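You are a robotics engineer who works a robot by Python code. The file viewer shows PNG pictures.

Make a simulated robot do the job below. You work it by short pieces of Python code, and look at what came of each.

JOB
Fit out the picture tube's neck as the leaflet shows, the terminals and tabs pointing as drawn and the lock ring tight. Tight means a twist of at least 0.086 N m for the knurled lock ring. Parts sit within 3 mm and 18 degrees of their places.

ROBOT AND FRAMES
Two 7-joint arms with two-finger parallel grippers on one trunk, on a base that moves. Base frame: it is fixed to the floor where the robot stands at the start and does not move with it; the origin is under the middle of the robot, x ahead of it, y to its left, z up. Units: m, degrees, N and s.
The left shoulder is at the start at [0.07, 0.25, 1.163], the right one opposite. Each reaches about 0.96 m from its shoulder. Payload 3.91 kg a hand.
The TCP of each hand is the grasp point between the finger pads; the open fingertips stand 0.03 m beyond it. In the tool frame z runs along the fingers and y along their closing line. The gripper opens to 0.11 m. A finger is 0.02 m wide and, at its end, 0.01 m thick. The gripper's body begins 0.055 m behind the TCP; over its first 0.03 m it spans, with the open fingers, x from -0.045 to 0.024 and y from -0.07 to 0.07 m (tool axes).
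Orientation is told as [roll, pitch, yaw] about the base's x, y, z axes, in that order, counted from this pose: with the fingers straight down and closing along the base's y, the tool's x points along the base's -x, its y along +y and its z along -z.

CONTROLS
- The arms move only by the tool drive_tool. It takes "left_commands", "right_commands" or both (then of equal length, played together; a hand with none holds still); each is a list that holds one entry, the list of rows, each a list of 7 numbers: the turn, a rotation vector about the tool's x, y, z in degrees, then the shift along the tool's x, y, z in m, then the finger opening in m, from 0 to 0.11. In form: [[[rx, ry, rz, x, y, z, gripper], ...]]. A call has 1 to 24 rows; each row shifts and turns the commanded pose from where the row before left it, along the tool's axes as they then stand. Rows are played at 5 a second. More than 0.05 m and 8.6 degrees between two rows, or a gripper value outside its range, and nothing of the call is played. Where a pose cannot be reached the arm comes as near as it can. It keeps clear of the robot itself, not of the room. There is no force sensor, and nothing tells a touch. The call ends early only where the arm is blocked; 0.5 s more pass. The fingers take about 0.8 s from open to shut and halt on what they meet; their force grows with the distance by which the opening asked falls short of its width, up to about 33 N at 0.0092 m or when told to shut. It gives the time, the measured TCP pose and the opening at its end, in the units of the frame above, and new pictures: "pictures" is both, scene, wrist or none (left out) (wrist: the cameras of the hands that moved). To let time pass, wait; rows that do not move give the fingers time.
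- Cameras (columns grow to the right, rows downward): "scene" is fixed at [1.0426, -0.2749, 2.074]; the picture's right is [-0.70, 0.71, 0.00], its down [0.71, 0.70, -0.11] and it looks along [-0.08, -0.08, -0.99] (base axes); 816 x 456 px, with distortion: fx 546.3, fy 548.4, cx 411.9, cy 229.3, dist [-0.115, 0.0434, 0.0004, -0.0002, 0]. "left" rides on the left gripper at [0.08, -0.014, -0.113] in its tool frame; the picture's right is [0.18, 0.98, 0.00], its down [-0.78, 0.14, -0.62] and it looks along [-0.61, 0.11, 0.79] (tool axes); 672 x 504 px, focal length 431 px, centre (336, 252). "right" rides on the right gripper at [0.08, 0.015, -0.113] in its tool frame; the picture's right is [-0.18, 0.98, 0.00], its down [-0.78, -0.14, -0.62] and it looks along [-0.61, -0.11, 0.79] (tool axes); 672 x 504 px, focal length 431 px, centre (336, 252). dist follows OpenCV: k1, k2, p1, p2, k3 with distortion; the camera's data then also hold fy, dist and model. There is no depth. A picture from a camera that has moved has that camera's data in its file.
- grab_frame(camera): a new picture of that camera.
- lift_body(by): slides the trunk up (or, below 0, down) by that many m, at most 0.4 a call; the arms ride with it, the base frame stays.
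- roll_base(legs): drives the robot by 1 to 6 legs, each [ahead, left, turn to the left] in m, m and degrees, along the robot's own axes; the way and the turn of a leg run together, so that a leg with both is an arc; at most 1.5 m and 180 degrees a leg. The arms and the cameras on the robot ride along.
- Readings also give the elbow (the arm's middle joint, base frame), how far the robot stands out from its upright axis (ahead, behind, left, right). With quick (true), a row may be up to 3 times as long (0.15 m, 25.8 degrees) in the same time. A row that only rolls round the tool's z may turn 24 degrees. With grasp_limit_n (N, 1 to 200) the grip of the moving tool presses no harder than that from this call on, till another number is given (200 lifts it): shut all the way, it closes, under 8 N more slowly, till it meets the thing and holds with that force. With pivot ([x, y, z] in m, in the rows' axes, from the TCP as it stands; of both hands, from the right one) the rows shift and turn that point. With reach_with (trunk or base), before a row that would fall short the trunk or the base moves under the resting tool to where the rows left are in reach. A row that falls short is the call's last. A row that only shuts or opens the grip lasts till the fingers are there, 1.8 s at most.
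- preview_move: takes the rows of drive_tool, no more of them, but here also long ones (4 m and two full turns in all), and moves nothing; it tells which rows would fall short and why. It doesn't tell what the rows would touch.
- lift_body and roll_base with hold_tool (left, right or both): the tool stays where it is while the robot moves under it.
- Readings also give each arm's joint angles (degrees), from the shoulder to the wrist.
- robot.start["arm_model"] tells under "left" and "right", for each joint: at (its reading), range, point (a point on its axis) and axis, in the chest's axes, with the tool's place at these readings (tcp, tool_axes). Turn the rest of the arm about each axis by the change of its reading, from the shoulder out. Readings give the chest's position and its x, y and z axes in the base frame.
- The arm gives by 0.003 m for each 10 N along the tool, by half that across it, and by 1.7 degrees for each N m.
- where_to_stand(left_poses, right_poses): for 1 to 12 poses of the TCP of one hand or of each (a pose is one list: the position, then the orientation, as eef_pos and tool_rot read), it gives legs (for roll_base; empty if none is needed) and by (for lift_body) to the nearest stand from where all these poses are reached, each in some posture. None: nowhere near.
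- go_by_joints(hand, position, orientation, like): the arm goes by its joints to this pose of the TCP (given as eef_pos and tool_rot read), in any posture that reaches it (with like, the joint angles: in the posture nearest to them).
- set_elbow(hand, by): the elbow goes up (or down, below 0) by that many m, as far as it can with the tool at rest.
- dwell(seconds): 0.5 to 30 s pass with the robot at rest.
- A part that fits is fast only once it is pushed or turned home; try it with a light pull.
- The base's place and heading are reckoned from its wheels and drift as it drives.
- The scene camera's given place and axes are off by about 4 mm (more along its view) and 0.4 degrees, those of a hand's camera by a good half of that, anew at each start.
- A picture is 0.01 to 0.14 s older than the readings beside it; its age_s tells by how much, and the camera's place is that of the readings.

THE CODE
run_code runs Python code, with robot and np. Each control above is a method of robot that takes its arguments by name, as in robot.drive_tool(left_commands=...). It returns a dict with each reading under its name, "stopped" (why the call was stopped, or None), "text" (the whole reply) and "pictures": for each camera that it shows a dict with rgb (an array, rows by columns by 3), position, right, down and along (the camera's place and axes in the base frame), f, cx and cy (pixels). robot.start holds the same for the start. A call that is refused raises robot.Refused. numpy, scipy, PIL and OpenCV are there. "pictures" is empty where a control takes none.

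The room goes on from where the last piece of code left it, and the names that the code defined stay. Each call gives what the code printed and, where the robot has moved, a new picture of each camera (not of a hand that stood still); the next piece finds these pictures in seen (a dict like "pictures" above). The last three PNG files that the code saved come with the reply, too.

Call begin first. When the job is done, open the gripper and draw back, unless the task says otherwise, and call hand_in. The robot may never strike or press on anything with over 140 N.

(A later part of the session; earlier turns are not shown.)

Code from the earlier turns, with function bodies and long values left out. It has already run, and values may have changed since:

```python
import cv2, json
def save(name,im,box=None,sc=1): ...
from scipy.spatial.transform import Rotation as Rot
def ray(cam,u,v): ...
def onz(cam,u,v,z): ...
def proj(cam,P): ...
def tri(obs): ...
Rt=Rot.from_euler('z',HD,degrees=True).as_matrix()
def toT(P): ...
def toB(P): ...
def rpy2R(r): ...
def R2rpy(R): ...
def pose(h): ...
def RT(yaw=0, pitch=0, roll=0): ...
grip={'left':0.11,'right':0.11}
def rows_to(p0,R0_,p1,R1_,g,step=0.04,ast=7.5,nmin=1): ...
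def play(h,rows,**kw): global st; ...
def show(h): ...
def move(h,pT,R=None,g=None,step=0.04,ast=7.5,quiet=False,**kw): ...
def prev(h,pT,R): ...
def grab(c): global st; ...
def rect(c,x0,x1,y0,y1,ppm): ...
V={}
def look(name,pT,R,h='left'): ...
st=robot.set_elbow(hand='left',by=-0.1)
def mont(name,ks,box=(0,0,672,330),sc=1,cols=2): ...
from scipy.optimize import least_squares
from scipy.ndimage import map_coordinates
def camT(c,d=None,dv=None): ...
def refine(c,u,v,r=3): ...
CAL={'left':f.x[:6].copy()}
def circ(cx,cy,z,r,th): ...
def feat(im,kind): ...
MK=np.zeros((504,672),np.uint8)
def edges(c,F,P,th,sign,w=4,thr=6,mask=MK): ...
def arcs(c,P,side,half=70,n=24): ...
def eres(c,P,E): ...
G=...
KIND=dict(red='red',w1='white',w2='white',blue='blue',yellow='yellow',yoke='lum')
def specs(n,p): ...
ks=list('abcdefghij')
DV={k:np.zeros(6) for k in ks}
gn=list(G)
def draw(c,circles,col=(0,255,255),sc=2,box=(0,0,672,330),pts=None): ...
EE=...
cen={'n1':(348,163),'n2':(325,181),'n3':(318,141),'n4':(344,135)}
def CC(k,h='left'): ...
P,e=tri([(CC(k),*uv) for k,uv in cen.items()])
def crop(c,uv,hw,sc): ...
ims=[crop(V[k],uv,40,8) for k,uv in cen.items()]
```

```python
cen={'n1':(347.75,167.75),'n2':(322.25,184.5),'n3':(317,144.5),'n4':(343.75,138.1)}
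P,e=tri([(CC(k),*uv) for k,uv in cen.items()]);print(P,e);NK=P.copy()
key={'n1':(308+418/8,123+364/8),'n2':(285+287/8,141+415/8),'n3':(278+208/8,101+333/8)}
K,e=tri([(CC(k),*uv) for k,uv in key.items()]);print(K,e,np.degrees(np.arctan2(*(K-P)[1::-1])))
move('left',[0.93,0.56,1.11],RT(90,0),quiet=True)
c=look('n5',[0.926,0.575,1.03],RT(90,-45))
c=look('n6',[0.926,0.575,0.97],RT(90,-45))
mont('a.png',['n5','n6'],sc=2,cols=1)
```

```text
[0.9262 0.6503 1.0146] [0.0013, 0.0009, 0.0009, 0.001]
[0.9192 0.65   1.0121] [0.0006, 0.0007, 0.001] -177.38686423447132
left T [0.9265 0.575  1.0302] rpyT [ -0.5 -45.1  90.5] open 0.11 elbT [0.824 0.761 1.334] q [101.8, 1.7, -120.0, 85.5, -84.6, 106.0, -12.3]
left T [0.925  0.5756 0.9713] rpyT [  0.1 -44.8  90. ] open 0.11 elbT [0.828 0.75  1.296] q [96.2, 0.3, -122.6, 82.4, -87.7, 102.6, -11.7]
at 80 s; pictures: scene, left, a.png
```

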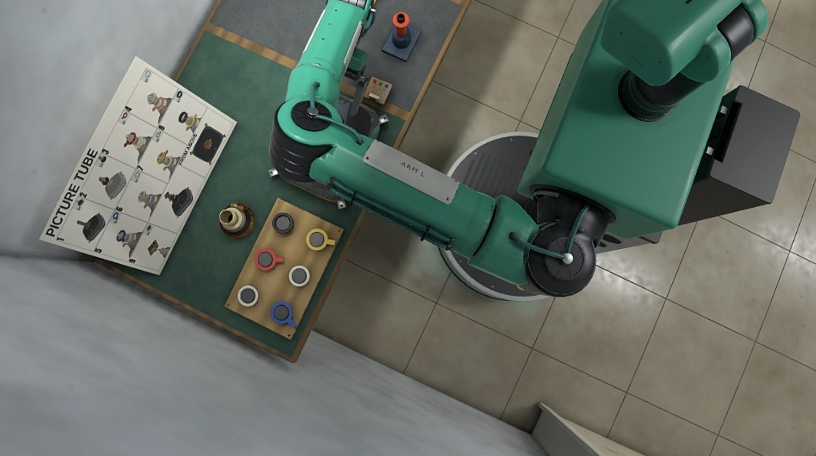

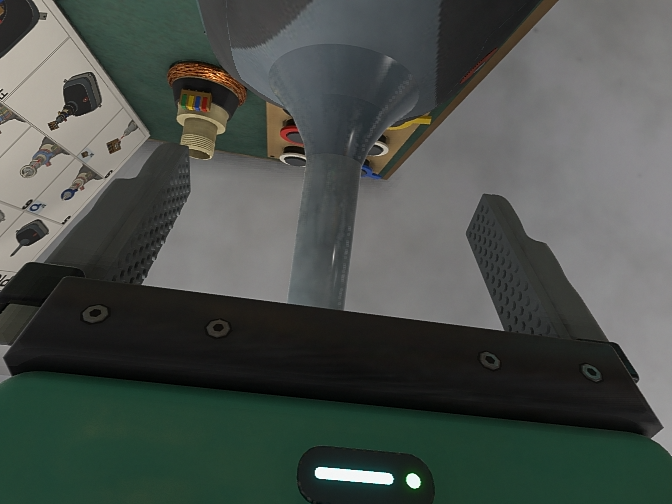

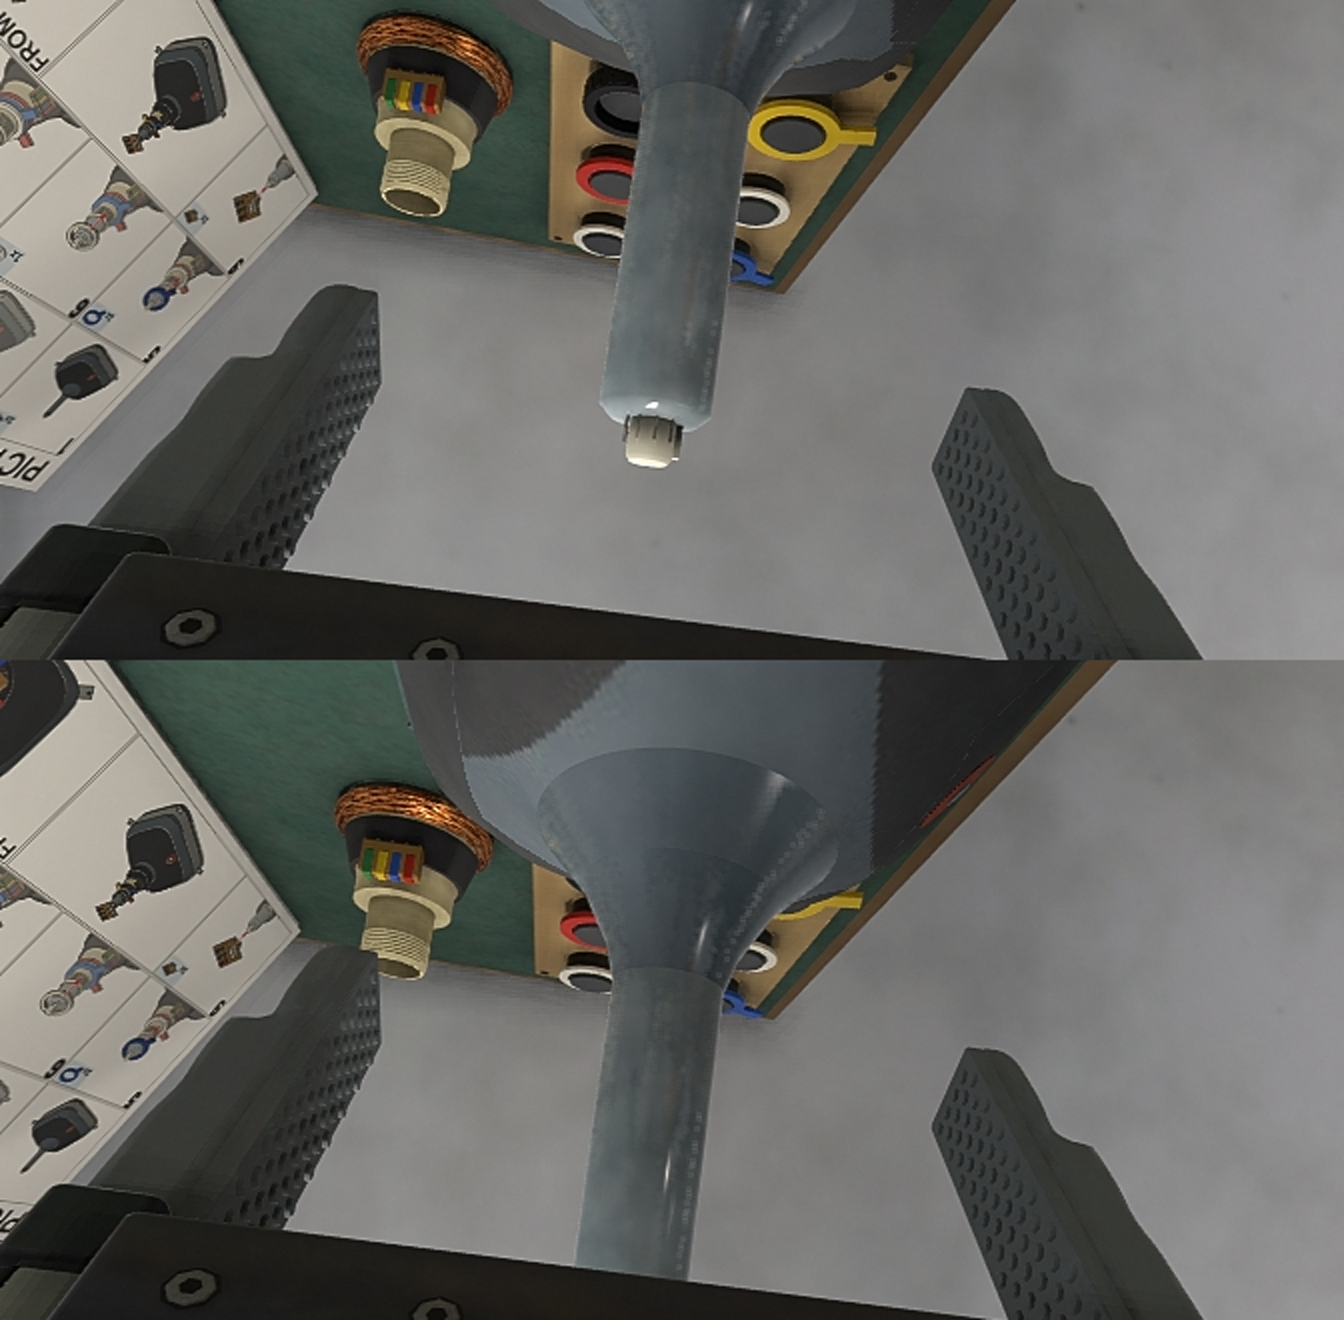

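```python
def sil(c,ax,u,v):
    """radius and height where the ray passes a vertical axis"""
    o,d=ray(c,u,v); t=((ax[0]-o[0])*d[0]+(ax[1]-o[1])*d[1])/(d[0]**2+d[1]**2); p=o+t*d
    return np.array([np.cross(d[:2]/np.linalg.norm(d[:2]),p[:2]-ax[:2]),p[2]])
def oncyl(c,ax,r,u,v):
    o,d=ray(c,u,v); q=o[:2]-ax[:2];a=d[:2]@d[:2];b=q@d[:2];t=(-b-np.sqrt(b*b-a*(q@q-r*r)))/a;return o+t*d
c=CC('n5')
for n,uv in dict(postL=(626,460),postR=(672,464),neckTL=(600,402),neckTR=(711,420),neckBL=(642,95),neckBR=(747,112),glassTop=(625,423)).items(): print(n,sil(c,NK,uv[0]/2-.25,uv[1]/2-.25))
c=CC('n6')
for n,uv in dict(neckBL=(610,980),neckBR=(724,992),coneL=(538,805),coneR=(836,845),mid=(580,892)).items(): print(n,sil(c,NK,uv[0]/2-.25,(uv[1]-660)/2-.25))
c=CC('i');Y=G['yoke'][:3]
for n,uv in dict(shL=(638,180),shR=(855,200),slL=(672,180),slR=(818,190),topL=(658,305),topR=(815,320),cL=(590,20),cR=(931,35),sh2L=(641,115),sh2R=(862,135)).items(): print(n,sil(c,Y,uv[0]/2-.25,uv[1]/2-.25))
print(oncyl(c,Y,0.017,745/2,146/2),oncyl(c,Y,0.025,750/2,119/2),oncyl(c,Y,0.017,742/2,218/2))
for a,b,cc in [((724,88),(610,160),(515,200)),((822,100),(686,167),(571,155))]:
    print(tri([(CC('i'),a[0]/2,a[1]/2),(CC('c'),b[0]/2,b[1]/2),(CC('b'),cc[0]/2,cc[1]/2)]))
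print(tri([(CC('n3'),234,56),(CC('n1'),429,95)]))
for n,o in dict(E3={'n4':(209,111),'n3':(410,158)},E4={'n3':(236,155)},E1={'n4':(430,156),'n1':(236,152)},E2={'n1':(404,182),'n2':(203,136)}).items():
    if len(o)>1: print(n,tri([(CC(k),*uv) for k,uv in o.items()]))
```

```text
postL [-0.0047  1.0144]
postR [0.0069 1.0138]
neckTL [-0.0132  1.0008]
neckTR [0.0152 1.0014]
neckBL [-0.014   0.9169]
neckBR [0.0143 0.9171]
glassTop [-0.0063  1.0051]
neckBL [-0.0155  0.9196]
neckBR [0.014  0.9187]
coneL [-0.0398  0.8786]
coneR [0.0384 0.8778]
mid [-0.0262  0.8982]
shL [-0.0251  0.811 ]
shR [0.0266 0.8129]
slL [-0.0171  0.8089]
slR [0.0179 0.8091]
topL [-0.017   0.8429]
topR [0.0188 0.844 ]
cL [-0.042   0.7705]
cR [0.0431 0.7697]
sh2L [-0.0265  0.7925]
sh2R [0.0276 0.7946]
[1.06   0.8878 0.8108] [1.0607 0.8798 0.8106] [1.0593 0.8877 0.8295]
(array([1.0693, 0.8728, 0.8117]), [0.0016, 0.0007, 0.0009])
(array([1.0483, 0.8722, 0.8102]), [0.0009, 0.0003, 0.0012])
(array([0.8517, 0.652 , 0.8459]), [0.0009, 0.0009])
E3 (array([1.0191, 0.5309, 0.7835]), [0.0003, 0.0003])
E1 (array([1.0263, 0.7682, 0.7824]), [0.0022, 0.0022])
E2 (array([0.8313, 0.7722, 0.7806]), [0.0013, 0.0013])
at 80 s; pictures: none, as the robot has not moved
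```

```python
move('left',[0.926,0.57,1.06],RT(90,-30),quiet=True)
move('left',[0.926,0.62,1.10],RT(90,0),quiet=True)
def err(h,pT,R):
    p,Rm=pose(h); return toT(p)-np.array(pT),np.degrees(Rot.from_matrix(Rt.T@Rm@R.T@Rt).as_rotvec())
def fine(h,pT,R,n=3,tol=0.0004,atol=0.2,verbose=False,**kw):
    for i in range(n):
        move(h,pT,R,quiet=True,**kw)
        e,a=err(h,pT,R)
        if verbose: print('  err mm',(e*1000).round(1),a.round(2))
        if st['stopped'] or (np.linalg.norm(e)<tol and np.linalg.norm(a)<atol): break
    print('err mm',(e*1000).round(1),'deg',a.round(2),'elb',toT(st[h+'_elbow']).round(3),'open',st[h+'_opening'])
tgt=[0.9262,0.6503,1.06]
fine('left',tgt,RT(88.5),verbose=True)
for i in range(3):
    play('left',[[0,0,0,0,0,0,0.11]]);print(*err('left',tgt,RT(88.5)))
st=robot.dwell(seconds=1);print(*err('left',tgt,RT(88.5)))
V['m1']=grab('left')
for k,y in (('m2',178.5),('m3',268.5),(None,130),('m4',-1.5)):
    fine('left',tgt,RT(y),verbose=True,n=3 if k else 1)
    if k: V[k]=grab('left')
ims=[crop(V[k],proj(CC(k),NK)[0],45,7) for k in ('m1','m2','m3','m4')]
print([proj(CC(k),NK)[0] for k in ('m1','m2','m3','m4')])
save('a.png',np.vstack([np.hstack(ims[:2]),np.hstack(ims[2:])]))
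```

```text
err mm [ 1.7 -1.3  0.6] [0.1 0.1 0.2]
  err mm [-1.9 -0.7  0.1] [0.1 0.1 0.1]
  err mm [1.7 0.9 0.2] [-0.3   0.01 -0.4 ]
err mm [1.7 0.9 0.2] deg [-0.3   0.01 -0.4 ] elb [0.763 0.977 1.323] open 0.11
[0.0017 0.0009 0.0002] [-0.2999  0.0089 -0.4   ]
[0.0017 0.0009 0.0002] [-0.3028 -0.0911 -0.3997]
[ 0.002  -0.0006 -0.0008] [-0.3028 -0.0913 -0.2997]
[ 0.002  -0.0007 -0.0008] [-0.3028 -0.0911 -0.3997]
  err mm [-1.3 -0.1  2.5] [0.01 0.3  0.  ]
  err mm [-0.8  1.1 -0.9] [-0.11 -0.3   0.1 ]
  err mm [1.1 0.4 0.1] [-0.21 -0.29  0.1 ]
err mm [1.1 0.4 0.1] deg [-0.21 -0.29  0.1 ] elb [0.761 0.978 1.337] open 0.11
  err mm [ 0.5  0.7 -0.9] [0.61 0.28 0.1 ]
  err mm [ 0.4 -1.4  1.3] [-0.3   0.01  0.  ]
  err mm [-0.4  0.3 -0.6] [-0.3   0.01  0.  ]
err mm [-0.4  0.3 -0.6] deg [-0.3   0.01  0.  ] elb [0.76  0.971 1.355] open 0.11
  err mm [-0.2  1.5  0.1] [ 0.51  0.17 -0.5 ]
err mm [-0.2  1.5  0.1] deg [ 0.51  0.17 -0.5 ] elb [0.761 0.975 1.33 ] open 0.11
  err mm [-1.2 -1.5 -1.1] [-0.2  -0.09 -0.  ]
  err mm [0.9 0.9 0.3] [-0.1 -0.1  0.2]
  err mm [-0.4 -2.5 -0.5] [-0.1 -0.1  0.2]
err mm [-0.4 -2.5 -0.5] deg [-0.1 -0.1  0.2] elb [0.762 0.979 1.31 ] open 0.11
[array([339.4016, 178.0943]), array([333.9777, 178.4825]), array([336.685 , 174.9724]), array([337.084 , 173.2082])]
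at 105 s; pictures: scene, left, a.png
```

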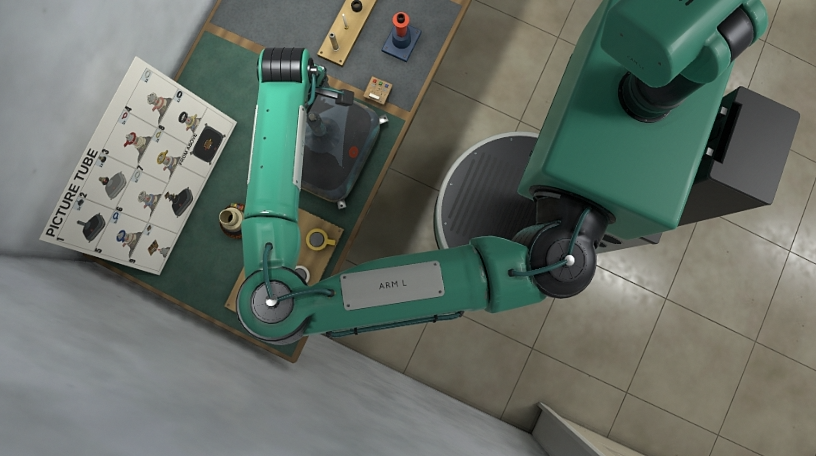

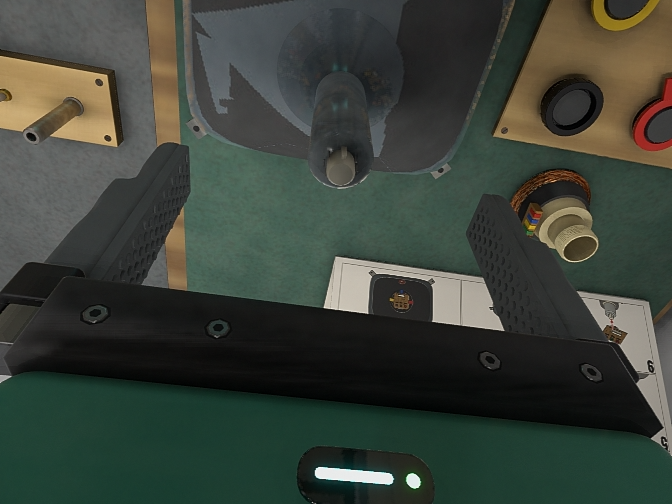

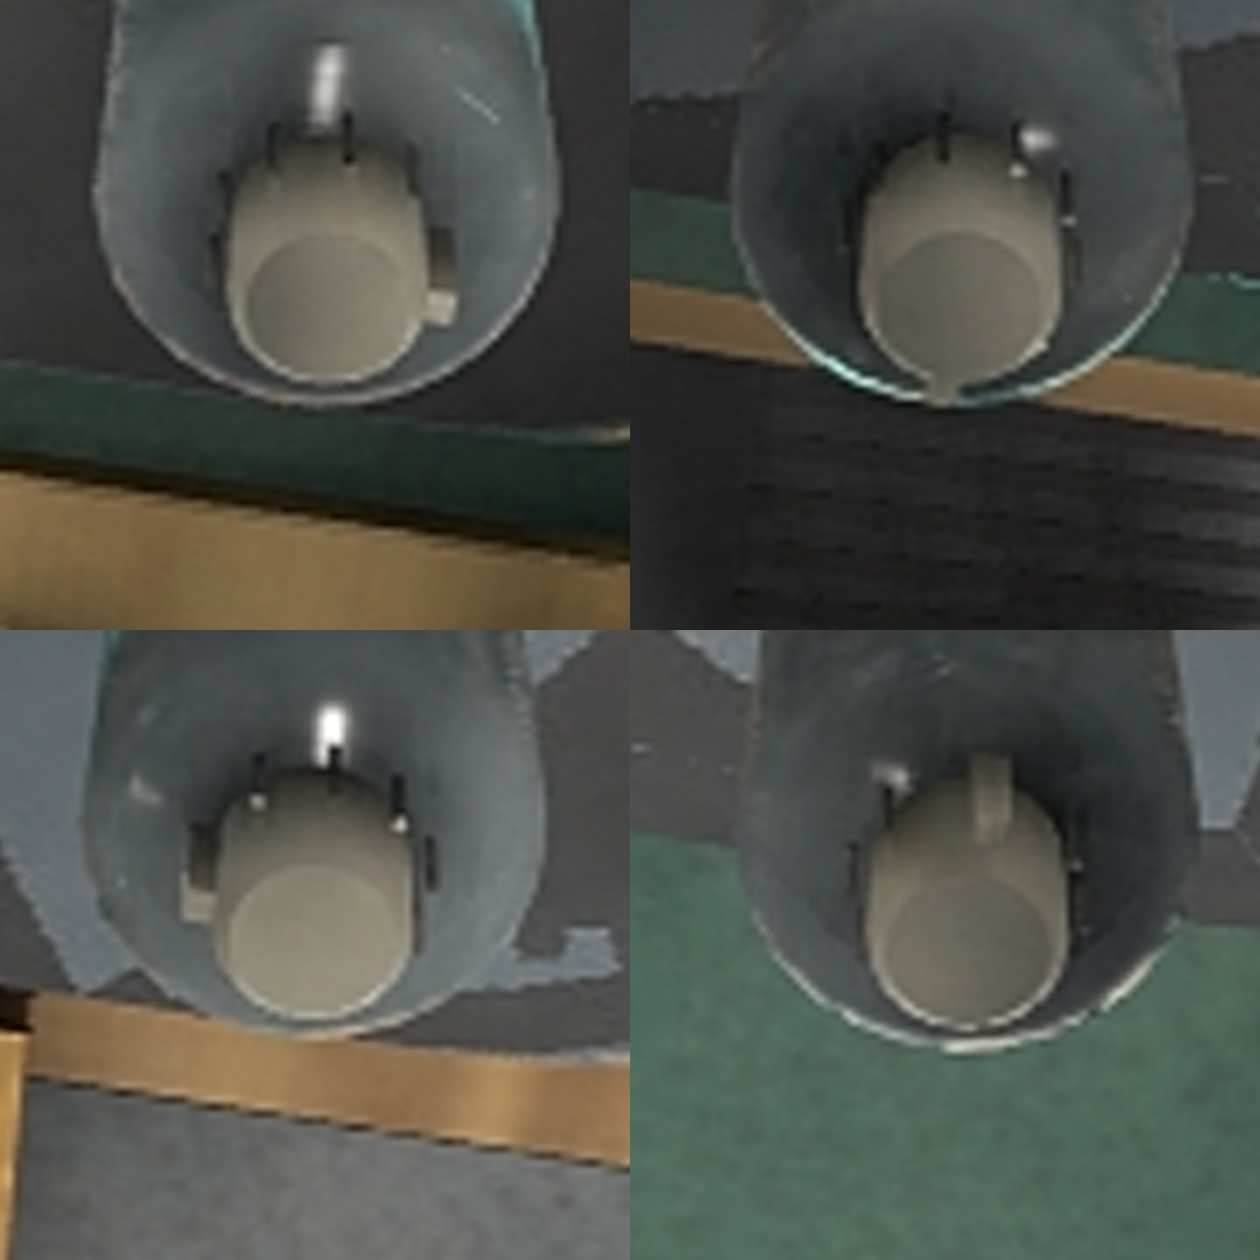

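```python
CMD={};LOG={'left':[],'right':[]}
def sync(h):
    p,R=pose(h);CMD[h]=[toT(p),R];LOG[h].clear()
def go(h,pT=None,R=None,g=None,step=0.03,ast=7.0,nmin=1,d=None,quiet=False,**kw):
    p0,R0_=CMD[h]
    pT=p0.copy() if pT is None else np.array(pT,float)
    if d is not None: pT=pT+np.array(d,float)
    if R is None: R=R0_
    if g is not None: grip[h]=g
    play(h,rows_to(toB(p0),R0_,toB(pT),R,grip[h],step,ast,nmin),**kw)
    CMD[h]=[pT,R]
    e,a=err(h,pT,R);LOG[h].append(np.r_[e,a])
    if st['stopped']: print(st['text'])
    if not quiet: print(h[0],'cmd',pT,'err mm',(e*1000).round(1),'deg',a.round(1),'elb',toT(st[h+'_elbow']).round(2),'open',st[h+'_opening'],'q7',st[h+'_joint angles'][6])
    return e,a
def debias(h,n=6):
    m=np.mean(LOG[h][-n:],0);CMD[h][0]=CMD[h][0]+m[:3];CMD[h][1]=Rt@Rot.from_rotvec(np.radians(m[3:])).as_matrix()@Rt.T@CMD[h][1];LOG[h].clear();print('bias',m[:3]*1000,m[3:])
sync('left');sync('right')
ref=V['m4']['rgb'][130:192,305:375].astype(np.float32).mean(2)
def shift(c):
    g=c['rgb'].astype(np.float32).mean(2)
    t=cv2.resize(ref[20:58,20:52],None,fx=8,fy=8,interpolation=cv2.INTER_CUBIC);a=cv2.resize(g[130:208,305:377],None,fx=8,fy=8,interpolation=cv2.INTER_CUBIC)
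    m=cv2.matchTemplate(a,t,cv2.TM_CCOEFF_NORMED);y,x=np.unravel_index(m.argmax(),m.shape);return np.array([x/8-20,y/8-20])
for d in ([0,0,0],[0,.001,0],[0,.001,0],[0,.001,0],[0,-.001,0],[0,-.001,0],[0,-.001,0],[.001,0,0],[.001,0,0],[-.001,0,0],[-.001,0,0],[0,0,.02],[0,0,-.02]):
    e,a=go('left',d=d,quiet=True,pictures='wrist');c=st['pictures']['left']
    print(d,(e*1000).round(1),a.round(1),shift(c),(proj(camT(c,CAL['left']),NK)[0]-proj(CC('m4'),NK)[0]).round(1))
```

```text
[0, 0, 0] [ 0.   0.  -0.2] [ 0.  -0.   0.1] [0.375 0.75 ] [0.2 0.3]
[0, 0.001, 0] [0.6 1.8 0.5] [ 0.  -0.   0.1] [-2.    -0.375] [2.9 2.6]
[0, 0.001, 0] [ 0.3  1.9 -0.3] [ 0.  -0.   0.1] [-4.125 -1.75 ] [-0.9 -0.7]
[0, 0.001, 0] [-0.   1.4  0.1] [ 0.  -0.   0.1] [-6.5 -2.5] [-4.8 -2.1]
[0, -0.001, 0] [1.6 0.2 1.2] [ 0. -0. -0.] [-3.    -2.875] [-2.2  0.1]
[0, -0.001, 0] [-0.5  0.6  0.7] [ 0.  -0.   0.1] [-0.875 -0.375] [1.  1.6]
[0, -0.001, 0] [-0.7  1.1  1. ] [ 0.  -0.   0.1] [ 0.125 -0.75 ] [2.1 1.8]
[0.001, 0, 0] [-0.5  1.   1.5] [ 0. -0. -0.] [ 1.125 -1.125] [3.2 1.9]
[0.001, 0, 0] [-0.5  2.5  0. ] [ 0.  -0.   0.1] [ 2.125 -3.5  ] [ 4.8 -4.9]
[-0.001, 0, 0] [1.  1.6 1.2] [ 0.  -0.   0.1] [ 1.    -2.625] [ 4.2 -3.8]
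[-0.001, 0, 0] [ 1.   2.  -0.6] [ 0.  -0.   0.1] [-0.125 -0.875] [1.5 0.2]
[0, 0, 0.02] [1.  2.  0.5] [ 0.  -0.   0.1] [ -1.875 -20.   ] [ -0.4 -21.8]
[0, 0, -0.02] [-0.7  0.2  2.3] [0.1 0.1 0. ] [-1.125 -0.625] [1.4 0.1]
at 112 s; pictures: scene
```

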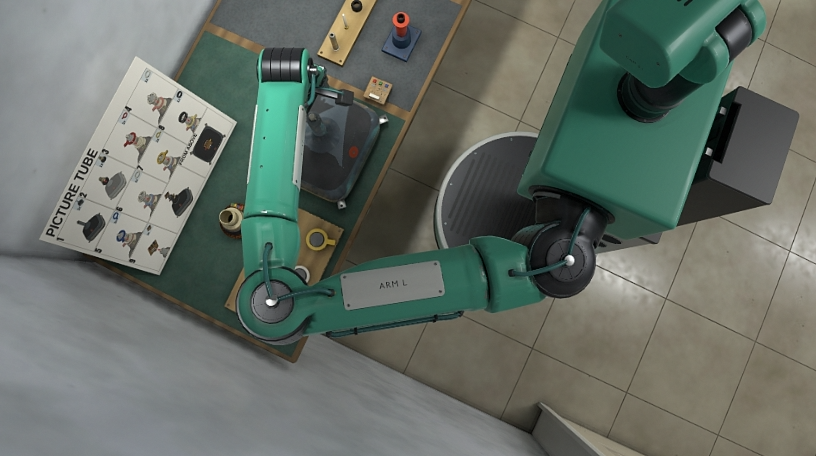

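```python
for k,uv in dict(m1=(327,303),m2=(330,303),m3=(317,312),m4=(338,318)).items():
    cen[k]=tuple(proj(CC(k),NK)[0]+(np.array(uv)-315)/7)
debias('left',12)
def snap(h='left',name=None):
    """picture whose camera place leans on the commanded position"""
    r=robot.grab_frame(camera=h);c=dict(r['pictures'][h])
    pm=np.array(r[h+'_eef_pos']) if h+'_eef_pos' in r else pose(h)[0]
    Rm=rpy2R(r[h+'_tool_rot']) if h+'_tool_rot' in r else pose(h)[1]
    dp=0.8*(toB(CMD[h][0])-pm)
    if np.linalg.norm(dp)>0.003: dp*=0
    c['position']=np.array(c['position'])+dp;c['tcp']=toT(pm+dp);c['Rtool']=Rt.T@Rm
    if name: V[name]=c
    return c
tgt=[0.9262,0.6503,1.055]
for k,y in (('o1',-1.5),('o2',88.5),('o3',178.5),('o4',268.5)):
    go('left',tgt,RT(y));snap('left',k)
ko=('o1','o2','o3','o4')
ims=[crop(V[k],proj(CC(k),NK)[0],30,10.5) for k in ko]
save('a.png',np.vstack([np.hstack(ims[:2]),np.hstack(ims[2:])]))
```

```text
bias [0.2171 1.3536 0.675 ] [0.0085 0.0081 0.075 ]
l cmd [0.9262 0.6503 1.055 ] err mm [1.4 1.5 1.4] deg [ 0.   0.2 -0.3] elb [0.76 0.98 1.31] open 0.11 q7 -114.7
l cmd [0.9262 0.6503 1.055 ] err mm [-0.1  0.4  0.7] deg [ 0.2 -0.  -0.3] elb [0.76 0.98 1.32] open 0.11 q7 -24.8
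l cmd [0.9262 0.6503 1.055 ] err mm [-1.2 -0.2  0.8] deg [ 0.3  0.1 -0.2] elb [0.76 0.98 1.33] open 0.11 q7 65.1
l cmd [0.9262 0.6503 1.055 ] err mm [-0.4  1.6  0.1] deg [ 0.2  0.3 -0.2] elb [0.76 0.97 1.35] open 0.11 q7 154.7
at 122 s; pictures: scene, left, a.png
```

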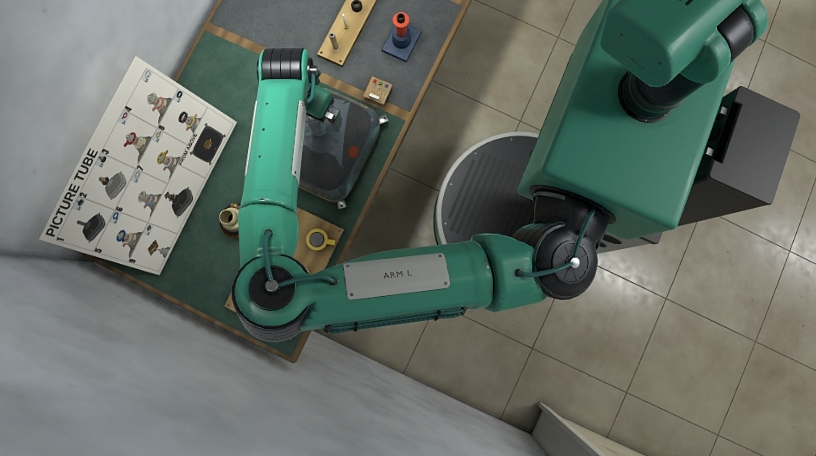

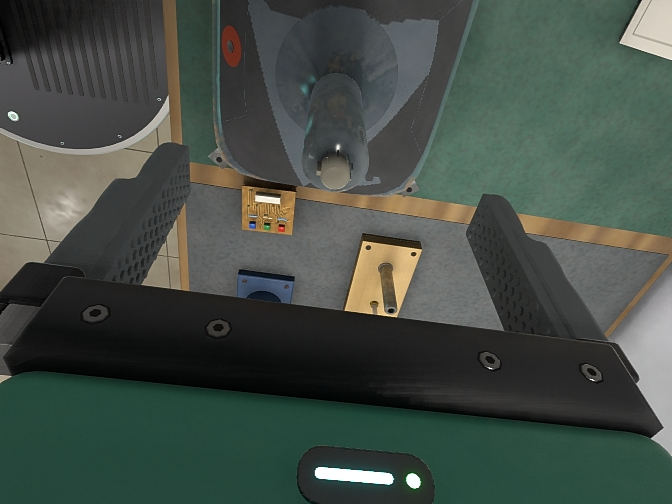

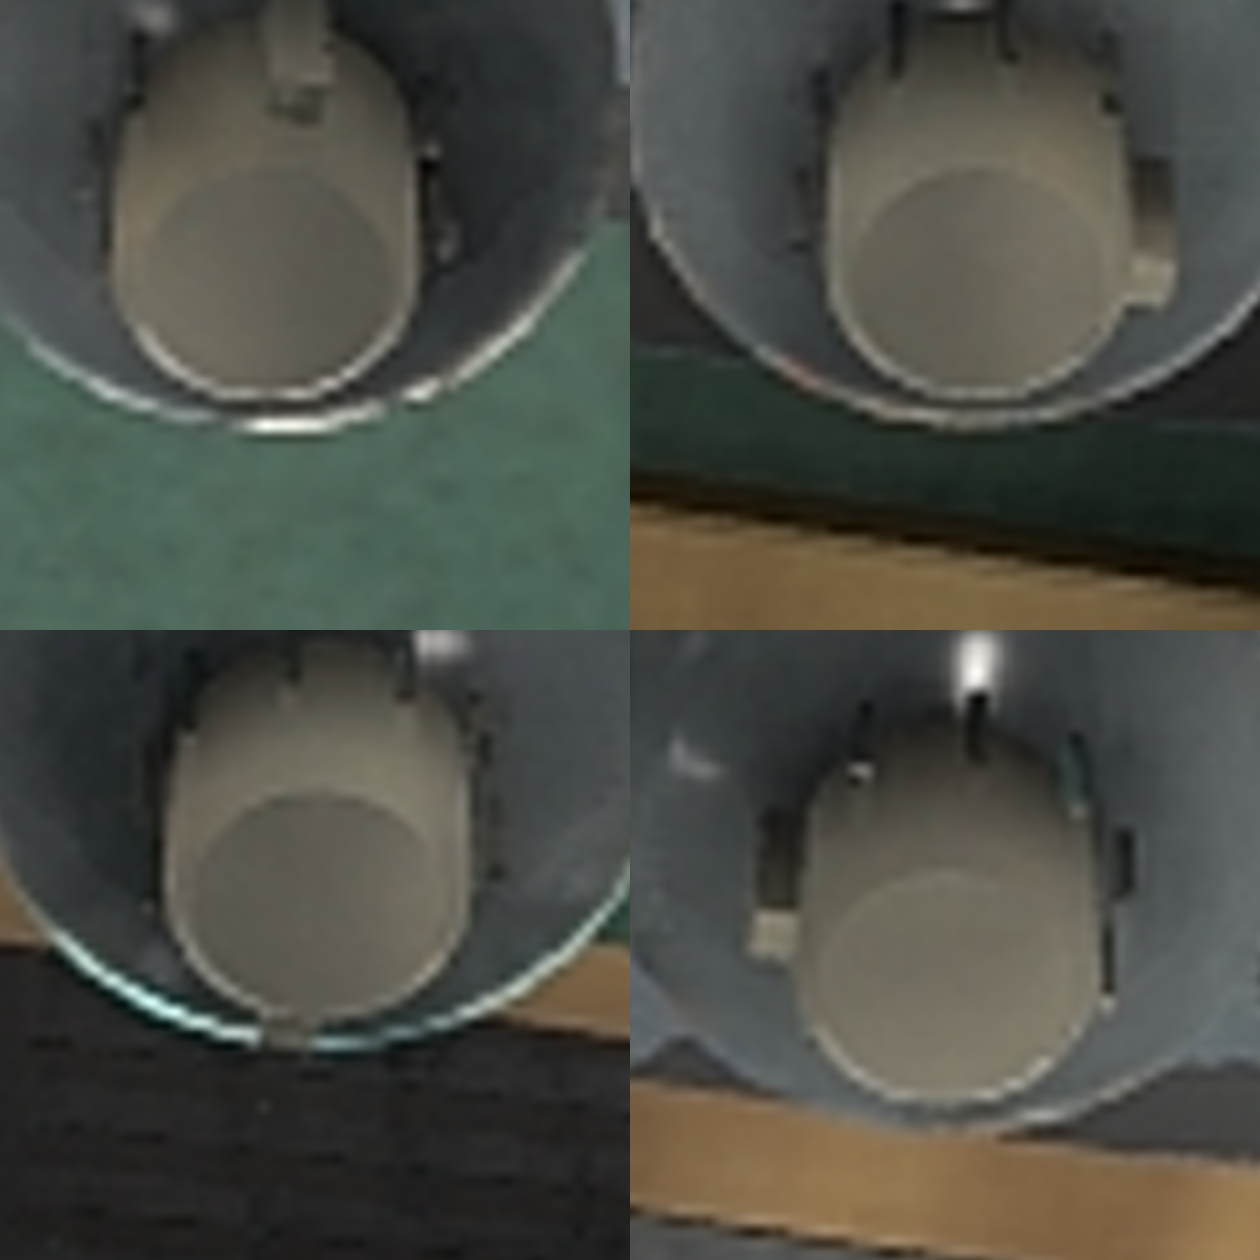

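```python
for k,uv in dict(o1=(266,280),o2=(345,280),o3=(316,272),o4=(317,352)).items():
    cen[k]=tuple(proj(CC(k),NK)[0]+(np.array(uv)-315)/10.5)
cen['n5']=(648.5/2-.25,463.5/2-.25)
for k,e in zip(ko,([1.4,1.5,1.4],[-.1,.4,.7],[-1.2,-.2,.8],[-.4,1.6,.1])):
    V[k]['position']=V[k]['position']+toB(np.array(e)*0.0005)
ka=ks+list(cen)
def res(x):
    g=x[6:6+6*len(gn)].reshape(-1,6);nk=x[6+6*len(gn):][:3];dv=x[9+6*len(gn):].reshape(-1,6)
    cs={k:camT(V[k],x[:6],dv[i]) for i,k in enumerate(ka)}
    o=[eres(cs[k],specs(n,g[gn.index(n)])[j][0],E)/1.0 for k,n,j,E in EE]
    o+=[(proj(cs[k],nk)[0]-uv)/0.4 for k,uv in cen.items()]
    return np.concatenate(o+[x[:3]/0.002,x[3:6]/0.004,(dv[:,:3]/0.0007).ravel(),(dv[:,3:]/0.0007).ravel(),g[-1:,5]/0.001])
f=least_squares(res,np.r_[CAL['left'],np.concatenate([G[n] for n in gn]),NK,np.concatenate([DV.get(k,np.zeros(6)) for k in ka])],loss='soft_l1',f_scale=1.5,x_scale=0.001,max_nfev=15)
CAL['left']=f.x[:6].copy();print(CAL['left'][:3],np.degrees(CAL['left'][3:]))
for i,n in enumerate(gn): G[n]=f.x[6+6*i:12+6*i];print(n,G[n])
NK=f.x[6+6*len(gn):][:3];print(NK)
for i,k in enumerate(ka): DV[k]=f.x[9+6*len(gn)+6*i:][:6];print(k,(DV[k][:3]*1000).round(1),np.degrees(DV[k][3:]).round(2))
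def snap(h='left',name=None,w=0.4):
    r=robot.grab_frame(camera=h);c=dict(r['pictures'][h])
    pm=np.array(r[h+'_eef_pos']) if h+'_eef_pos' in r else pose(h)[0]
    Rm=rpy2R(r[h+'_tool_rot']) if h+'_tool_rot' in r else pose(h)[1]
    dp=w*(toB(CMD[h][0])-pm)
    if np.linalg.norm(dp)>0.0015: dp*=0
    c['position']=np.array(c['position'])+dp;c['tcp']=toT(pm+dp);c['Rtool']=Rt.T@Rm
    if name: V[name]=c
    return c
def camTool(c,h='left'):
    cc=camT(c,CAL[h]);R=c['Rtool'];o=dict(cc)
    o.update(position=R.T@(cc['position']-c['tcp']),right=R.T@cc['right'],down=R.T@cc['down'],along=R.T@cc['along']);return o
c=snap('left');CT=camTool(c);print({k:CT[k] for k in('position','right','down','along')})
# inner pad faces at y=+-0.055
for nm,y,pts in (('L',-0.055,[(188.5,146),(190.5,192)]),('R',0.055,[(483,194),(466,233)])):
    for u,v in pts:
        o,d=ray(CT,u,v);print(nm,o+d*(y-o[1])/d[1])
```

```text
[ 0.0006 -0.0014 -0.0022] [-0.0787 -0.3024  0.1379]
red [0.9491 0.9594 0.7855 0.0256 0.018  0.0033]
w1 [0.8601 0.9615 0.7849 0.0243 0.018  0.0002]
w2 [0.9517 1.0531 0.785  0.0244 0.018  0.0006]
blue [0.862  1.0562 0.7859 0.0251 0.0185 0.0045]
yellow [0.8572 0.8674 0.785  0.026  0.0181 0.0024]
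yoke [ 1.0572  0.9048  0.8453  0.0165  0.0149 -0.    ]
[0.9261 0.6501 1.0147]
a [-0.1  0.2  0. ] [-0.   -0.01  0.01]
b [ 1.1 -1.   0. ] [-0.    0.    0.06]
c [0.9 0.3 0.8] [-0.04  0.01 -0.07]
d [-0.2  0.1 -0.6] [ 0.   -0.03  0.02]
e [ 0.4 -0.9  0.3] [ 0.   -0.    0.03]
f [-0.3  0.7 -0.1] [-0.02 -0.   -0.  ]
g [-0.3 -0.2 -0.7] [-0.03  0.01 -0.06]
h [ 0.8 -0.3  0.3] [ 0.01  0.02 -0.  ]
i [-0.4  0.7  0.2] [ 0.06  0.02 -0.05]
j [ 0.2 -0.1 -0.6] [ 0.03 -0.    0.07]
n1 [-0.1  0.7  0.1] [-0.01 -0.   -0.  ]
n2 [ 0.7 -0.8 -0.1] [0.01 0.01 0.  ]
n3 [-0.6  0.  -0. ] [-0.   -0.01 -0.  ]
n4 [-0.8 -0.6 -0.1] [ 0.01 -0.01 -0.  ]
m1 [-0.2  0.2  0. ] [-0. -0. -0.]
m2 [-0.3  0.6  0.1] [-0.01 -0.   -0.  ]
m3 [0.1 0.2 0. ] [-0.  0.  0.]
m4 [-1.2 -0.4 -0.1] [ 0.   -0.01 -0.  ]
o1 [ 1.3 -0.  -0. ] [0.   0.01 0.  ]
o2 [-0.7  0.5  0.1] [-0.   -0.01 -0.  ]
o3 [0.5 0.8 0.1] [-0.01  0.    0.  ]
o4 [ 0.2 -0.6 -0.1] [0.01 0.   0.  ]
n5 [-0.6 -0.3 -0. ] [ 0.   -0.01 -0.  ]
{'position': array([ 0.0799, -0.0135, -0.1144]), 'right': array([0.1752, 0.9845, 0.0014]), 'down': array([-0.7743,  0.1386, -0.6175]), 'along': array([-0.6081,  0.1071,  0.7866])}
L [ 0.0048 -0.055   0.0331]
L [-0.015  -0.055   0.0336]
R [0.0081 0.055  0.0262]
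R [-0.0098  0.055   0.0258]
at 122 s; pictures: none, as the robot has not moved
```

```python
go('left',[0.96,0.74,1.10],RT(180),quiet=True)
go('left',[1.05,0.84,1.02],RT(92.5))
ims=[]
for g in (0.0,0.034,0.05):
    go('left',g=g,nmin=1);c=snap('left','g%d'%(g*1000));c2=camTool(c);w=st['left_opening']/2
    pts=np.array([[x,y,z] for x in(-0.01,0.01) for y in(-w,w) for z in(0.03,0.02)])
    ims.append(draw(c2,[],sc=5,box=(220,130,460,290),pts=pts))
save('a.png',np.vstack(ims[:2]));save('b.png',ims[2])
```

```text
l cmd [1.05 0.84 1.02] err mm [ 0.8  2.5 -0.4] deg [ 0.3  0.3 -0.6] elb [0.73 1.02 1.29] open 0.11 q7 -55.2
l cmd [1.05 0.84 1.02] err mm [0.4 0.9 0.7] deg [ 0.1  0.  -0.6] elb [0.73 1.02 1.29] open 0.0003 q7 -54.9
l cmd [1.05 0.84 1.02] err mm [0.7 0.6 0.7] deg [ 0.1  0.1 -0.6] elb [0.73 1.02 1.29] open 0.0341 q7 -55.0
l cmd [1.05 0.84 1.02] err mm [0.4 0.7 1. ] deg [ 0.1  0.1 -0.6] elb [0.73 1.02 1.29] open 0.0501 q7 -54.9
at 130 s; pictures: scene, left, a.png, b.png
```

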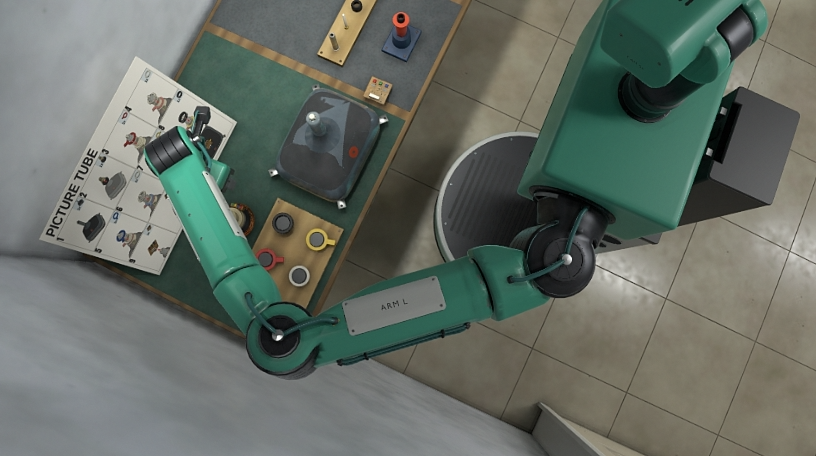

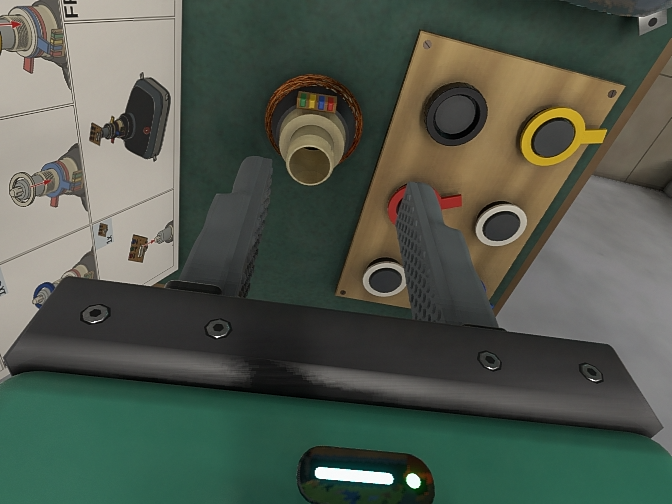

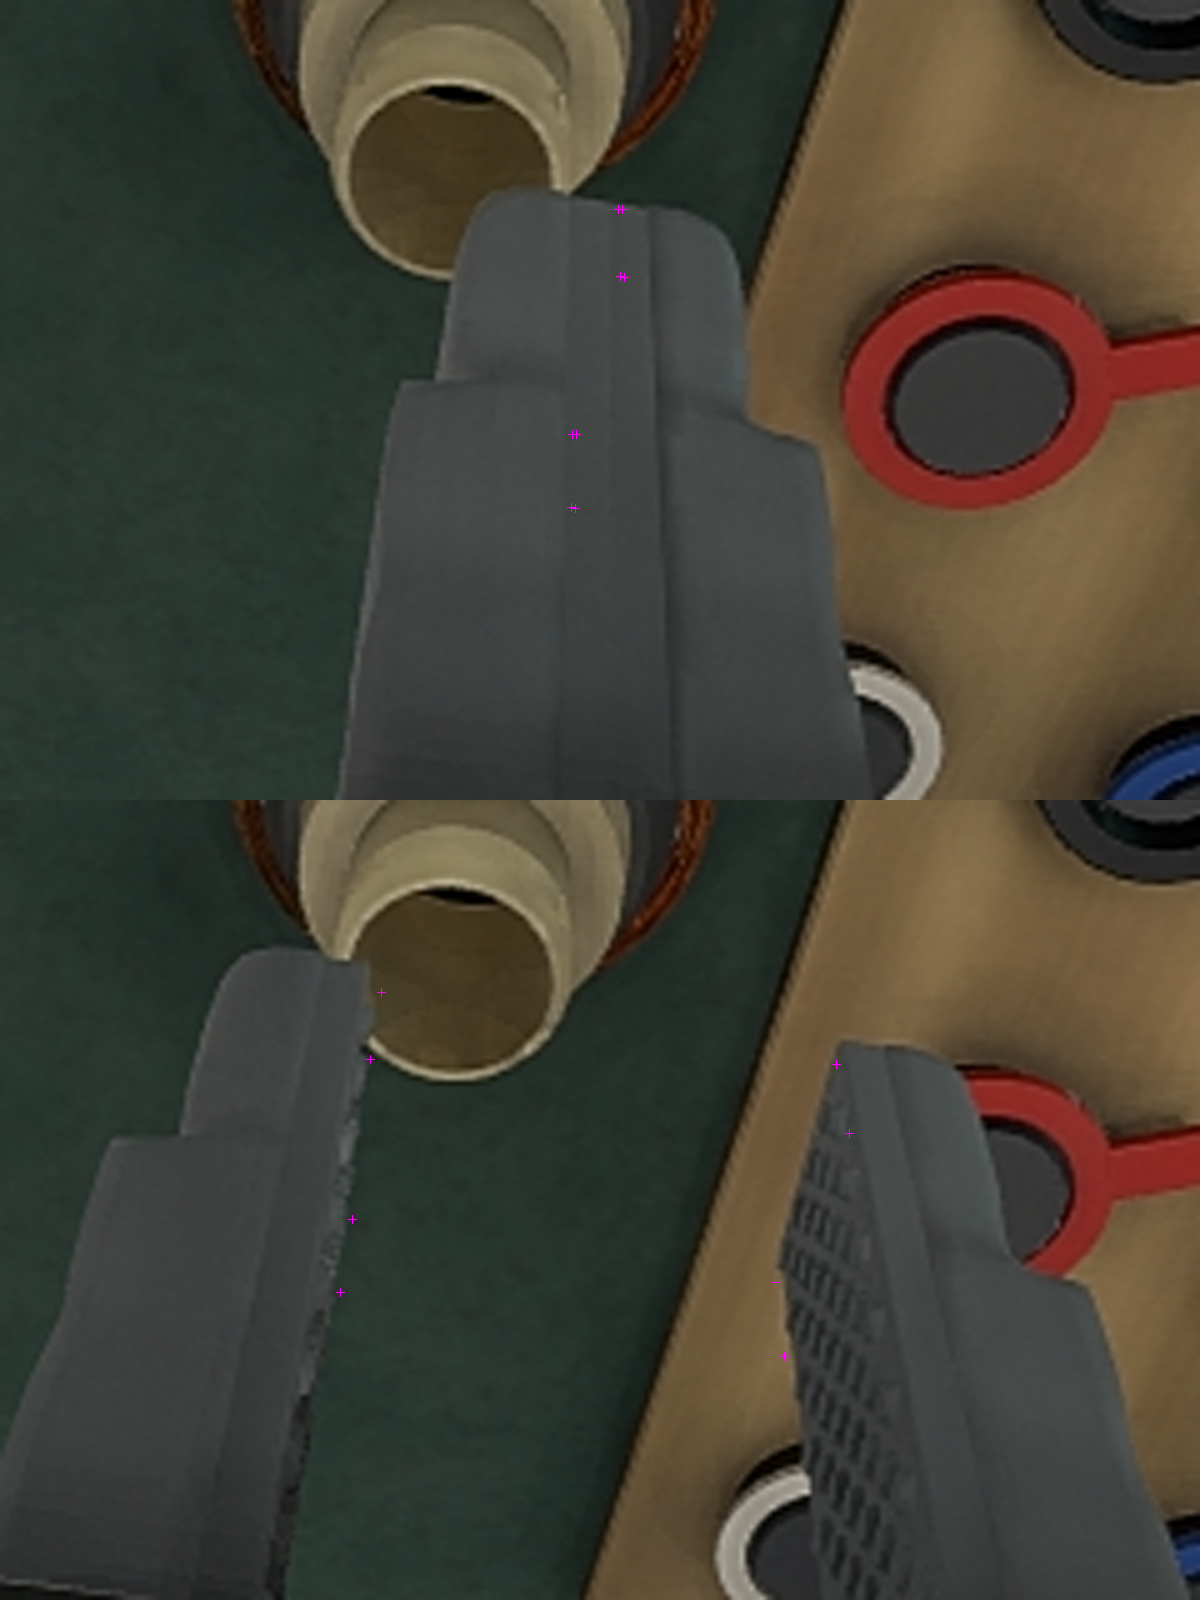

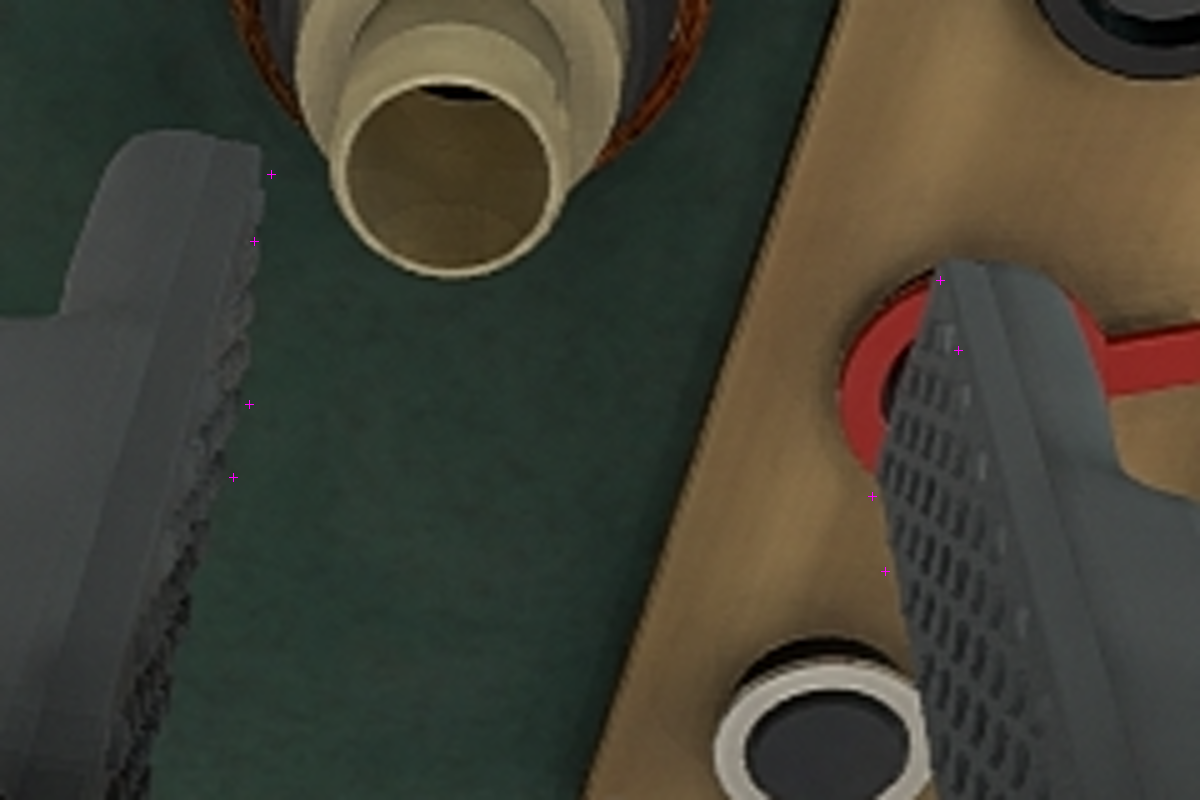

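```python
def onplane(c,u,v,ax,val):
    o,d=ray(c,u,v);return o+d*(val-o[ax])/d[ax]
f5=lambda u,v:(u/5+220-0.4,v/5+130-0.4)
for nm,uv,x in [('0',(611,204),.01),('34L',(368,161),.01),('34R',(840,242),.01),('34Rb',(778,467),-.01),('50L',(262,147),.01),('50R',(938,260),.01),('50Rb',(877,480),-.01)]:
    print(nm,onplane(CT,*f5(*uv),0,x))
for uv,x in [((188.5,146),.01),((190.5,192),-.01),((483,194),.01),((466,233),-.01)]: print('110',onplane(CT,*uv,0,x))
Y=G['yoke']
go('left',[Y[0],Y[1],0.90],RT(92.5),g=0.06)
st=robot.dwell(seconds=0.5)
def fitcirc(c,P0,sp,kind,free=(0,1),ws=(6,3,2),mask=None,thr=5):
    """P0=[x,y,z]; sp: list of (dz,r,side,sign[,half])"""
    P=np.array(P0,float);F=feat(c['rgb'],kind);free=list(free)
    for w in ws:
        Es=[]
        for s_ in sp:
            Q=(P[0],P[1],P[2]+s_[0],s_[1])
            th=s_[2] if not isinstance(s_[2],str) else arcs(c,Q,s_[2],*(s_[4:5]))
            Es.append(edges(c,F,Q,th,s_[3],w,thr,mask))
        def rs(x):
            Q=P.copy();Q[free]=x
            return np.concatenate([eres(c,(Q[0],Q[1],Q[2]+s_[0],s_[1]),E) for s_,E in zip(sp,Es) if len(E)])
        f=least_squares(rs,P[free],loss='cauchy',f_scale=0.6,x_scale=0.001);P[free]=f.x
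    return P,round(float(np.median(abs(f.fun))),2),len(f.fun)
YS=[(0,0.0149,'all',-1),(0,0.0165,'far',1)]
c=snap('left','y1');cc=CC(c)
print(fitcirc(cc,Y[:3],YS,'lum'),fitcirc(cc,Y[:3],YS,'lum',free=(0,1,2)),c['tcp'])
save('a.png',draw(cc,[(*Y[:3],0.0149),(Y[0],Y[1],0.8107,0.026)],sc=3,box=(180,20,500,260)))
```

```text
0 [0.01   0.0008 0.0231]
34L [ 0.01   -0.0165  0.0237]
34R [0.01   0.0174 0.023 ]
34Rb [-0.01    0.0177  0.0235]
50L [ 0.01   -0.0238  0.0232]
50R [0.01   0.0246 0.0227]
50Rb [-0.01    0.0256  0.0237]
110 [ 0.01   -0.0521  0.0229]
110 [-0.01   -0.0528  0.0257]
110 [0.01   0.0532 0.0225]
110 [-0.01    0.0551  0.0261]
l cmd [1.0572 0.9048 0.9   ] err mm [ 2.1 -0.6 -1.9] deg [ 0.1  0.2 -0.6] elb [0.73 1.02 1.23] open 0.0602 q7 -64.9
(array([1.056 , 0.9061, 0.8453]), 0.2, 72) (array([1.0561, 0.9057, 0.8462]), 0.15, 72) [1.0584 0.9048 0.8992]
at 132 s; pictures: scene, left, a.png
```

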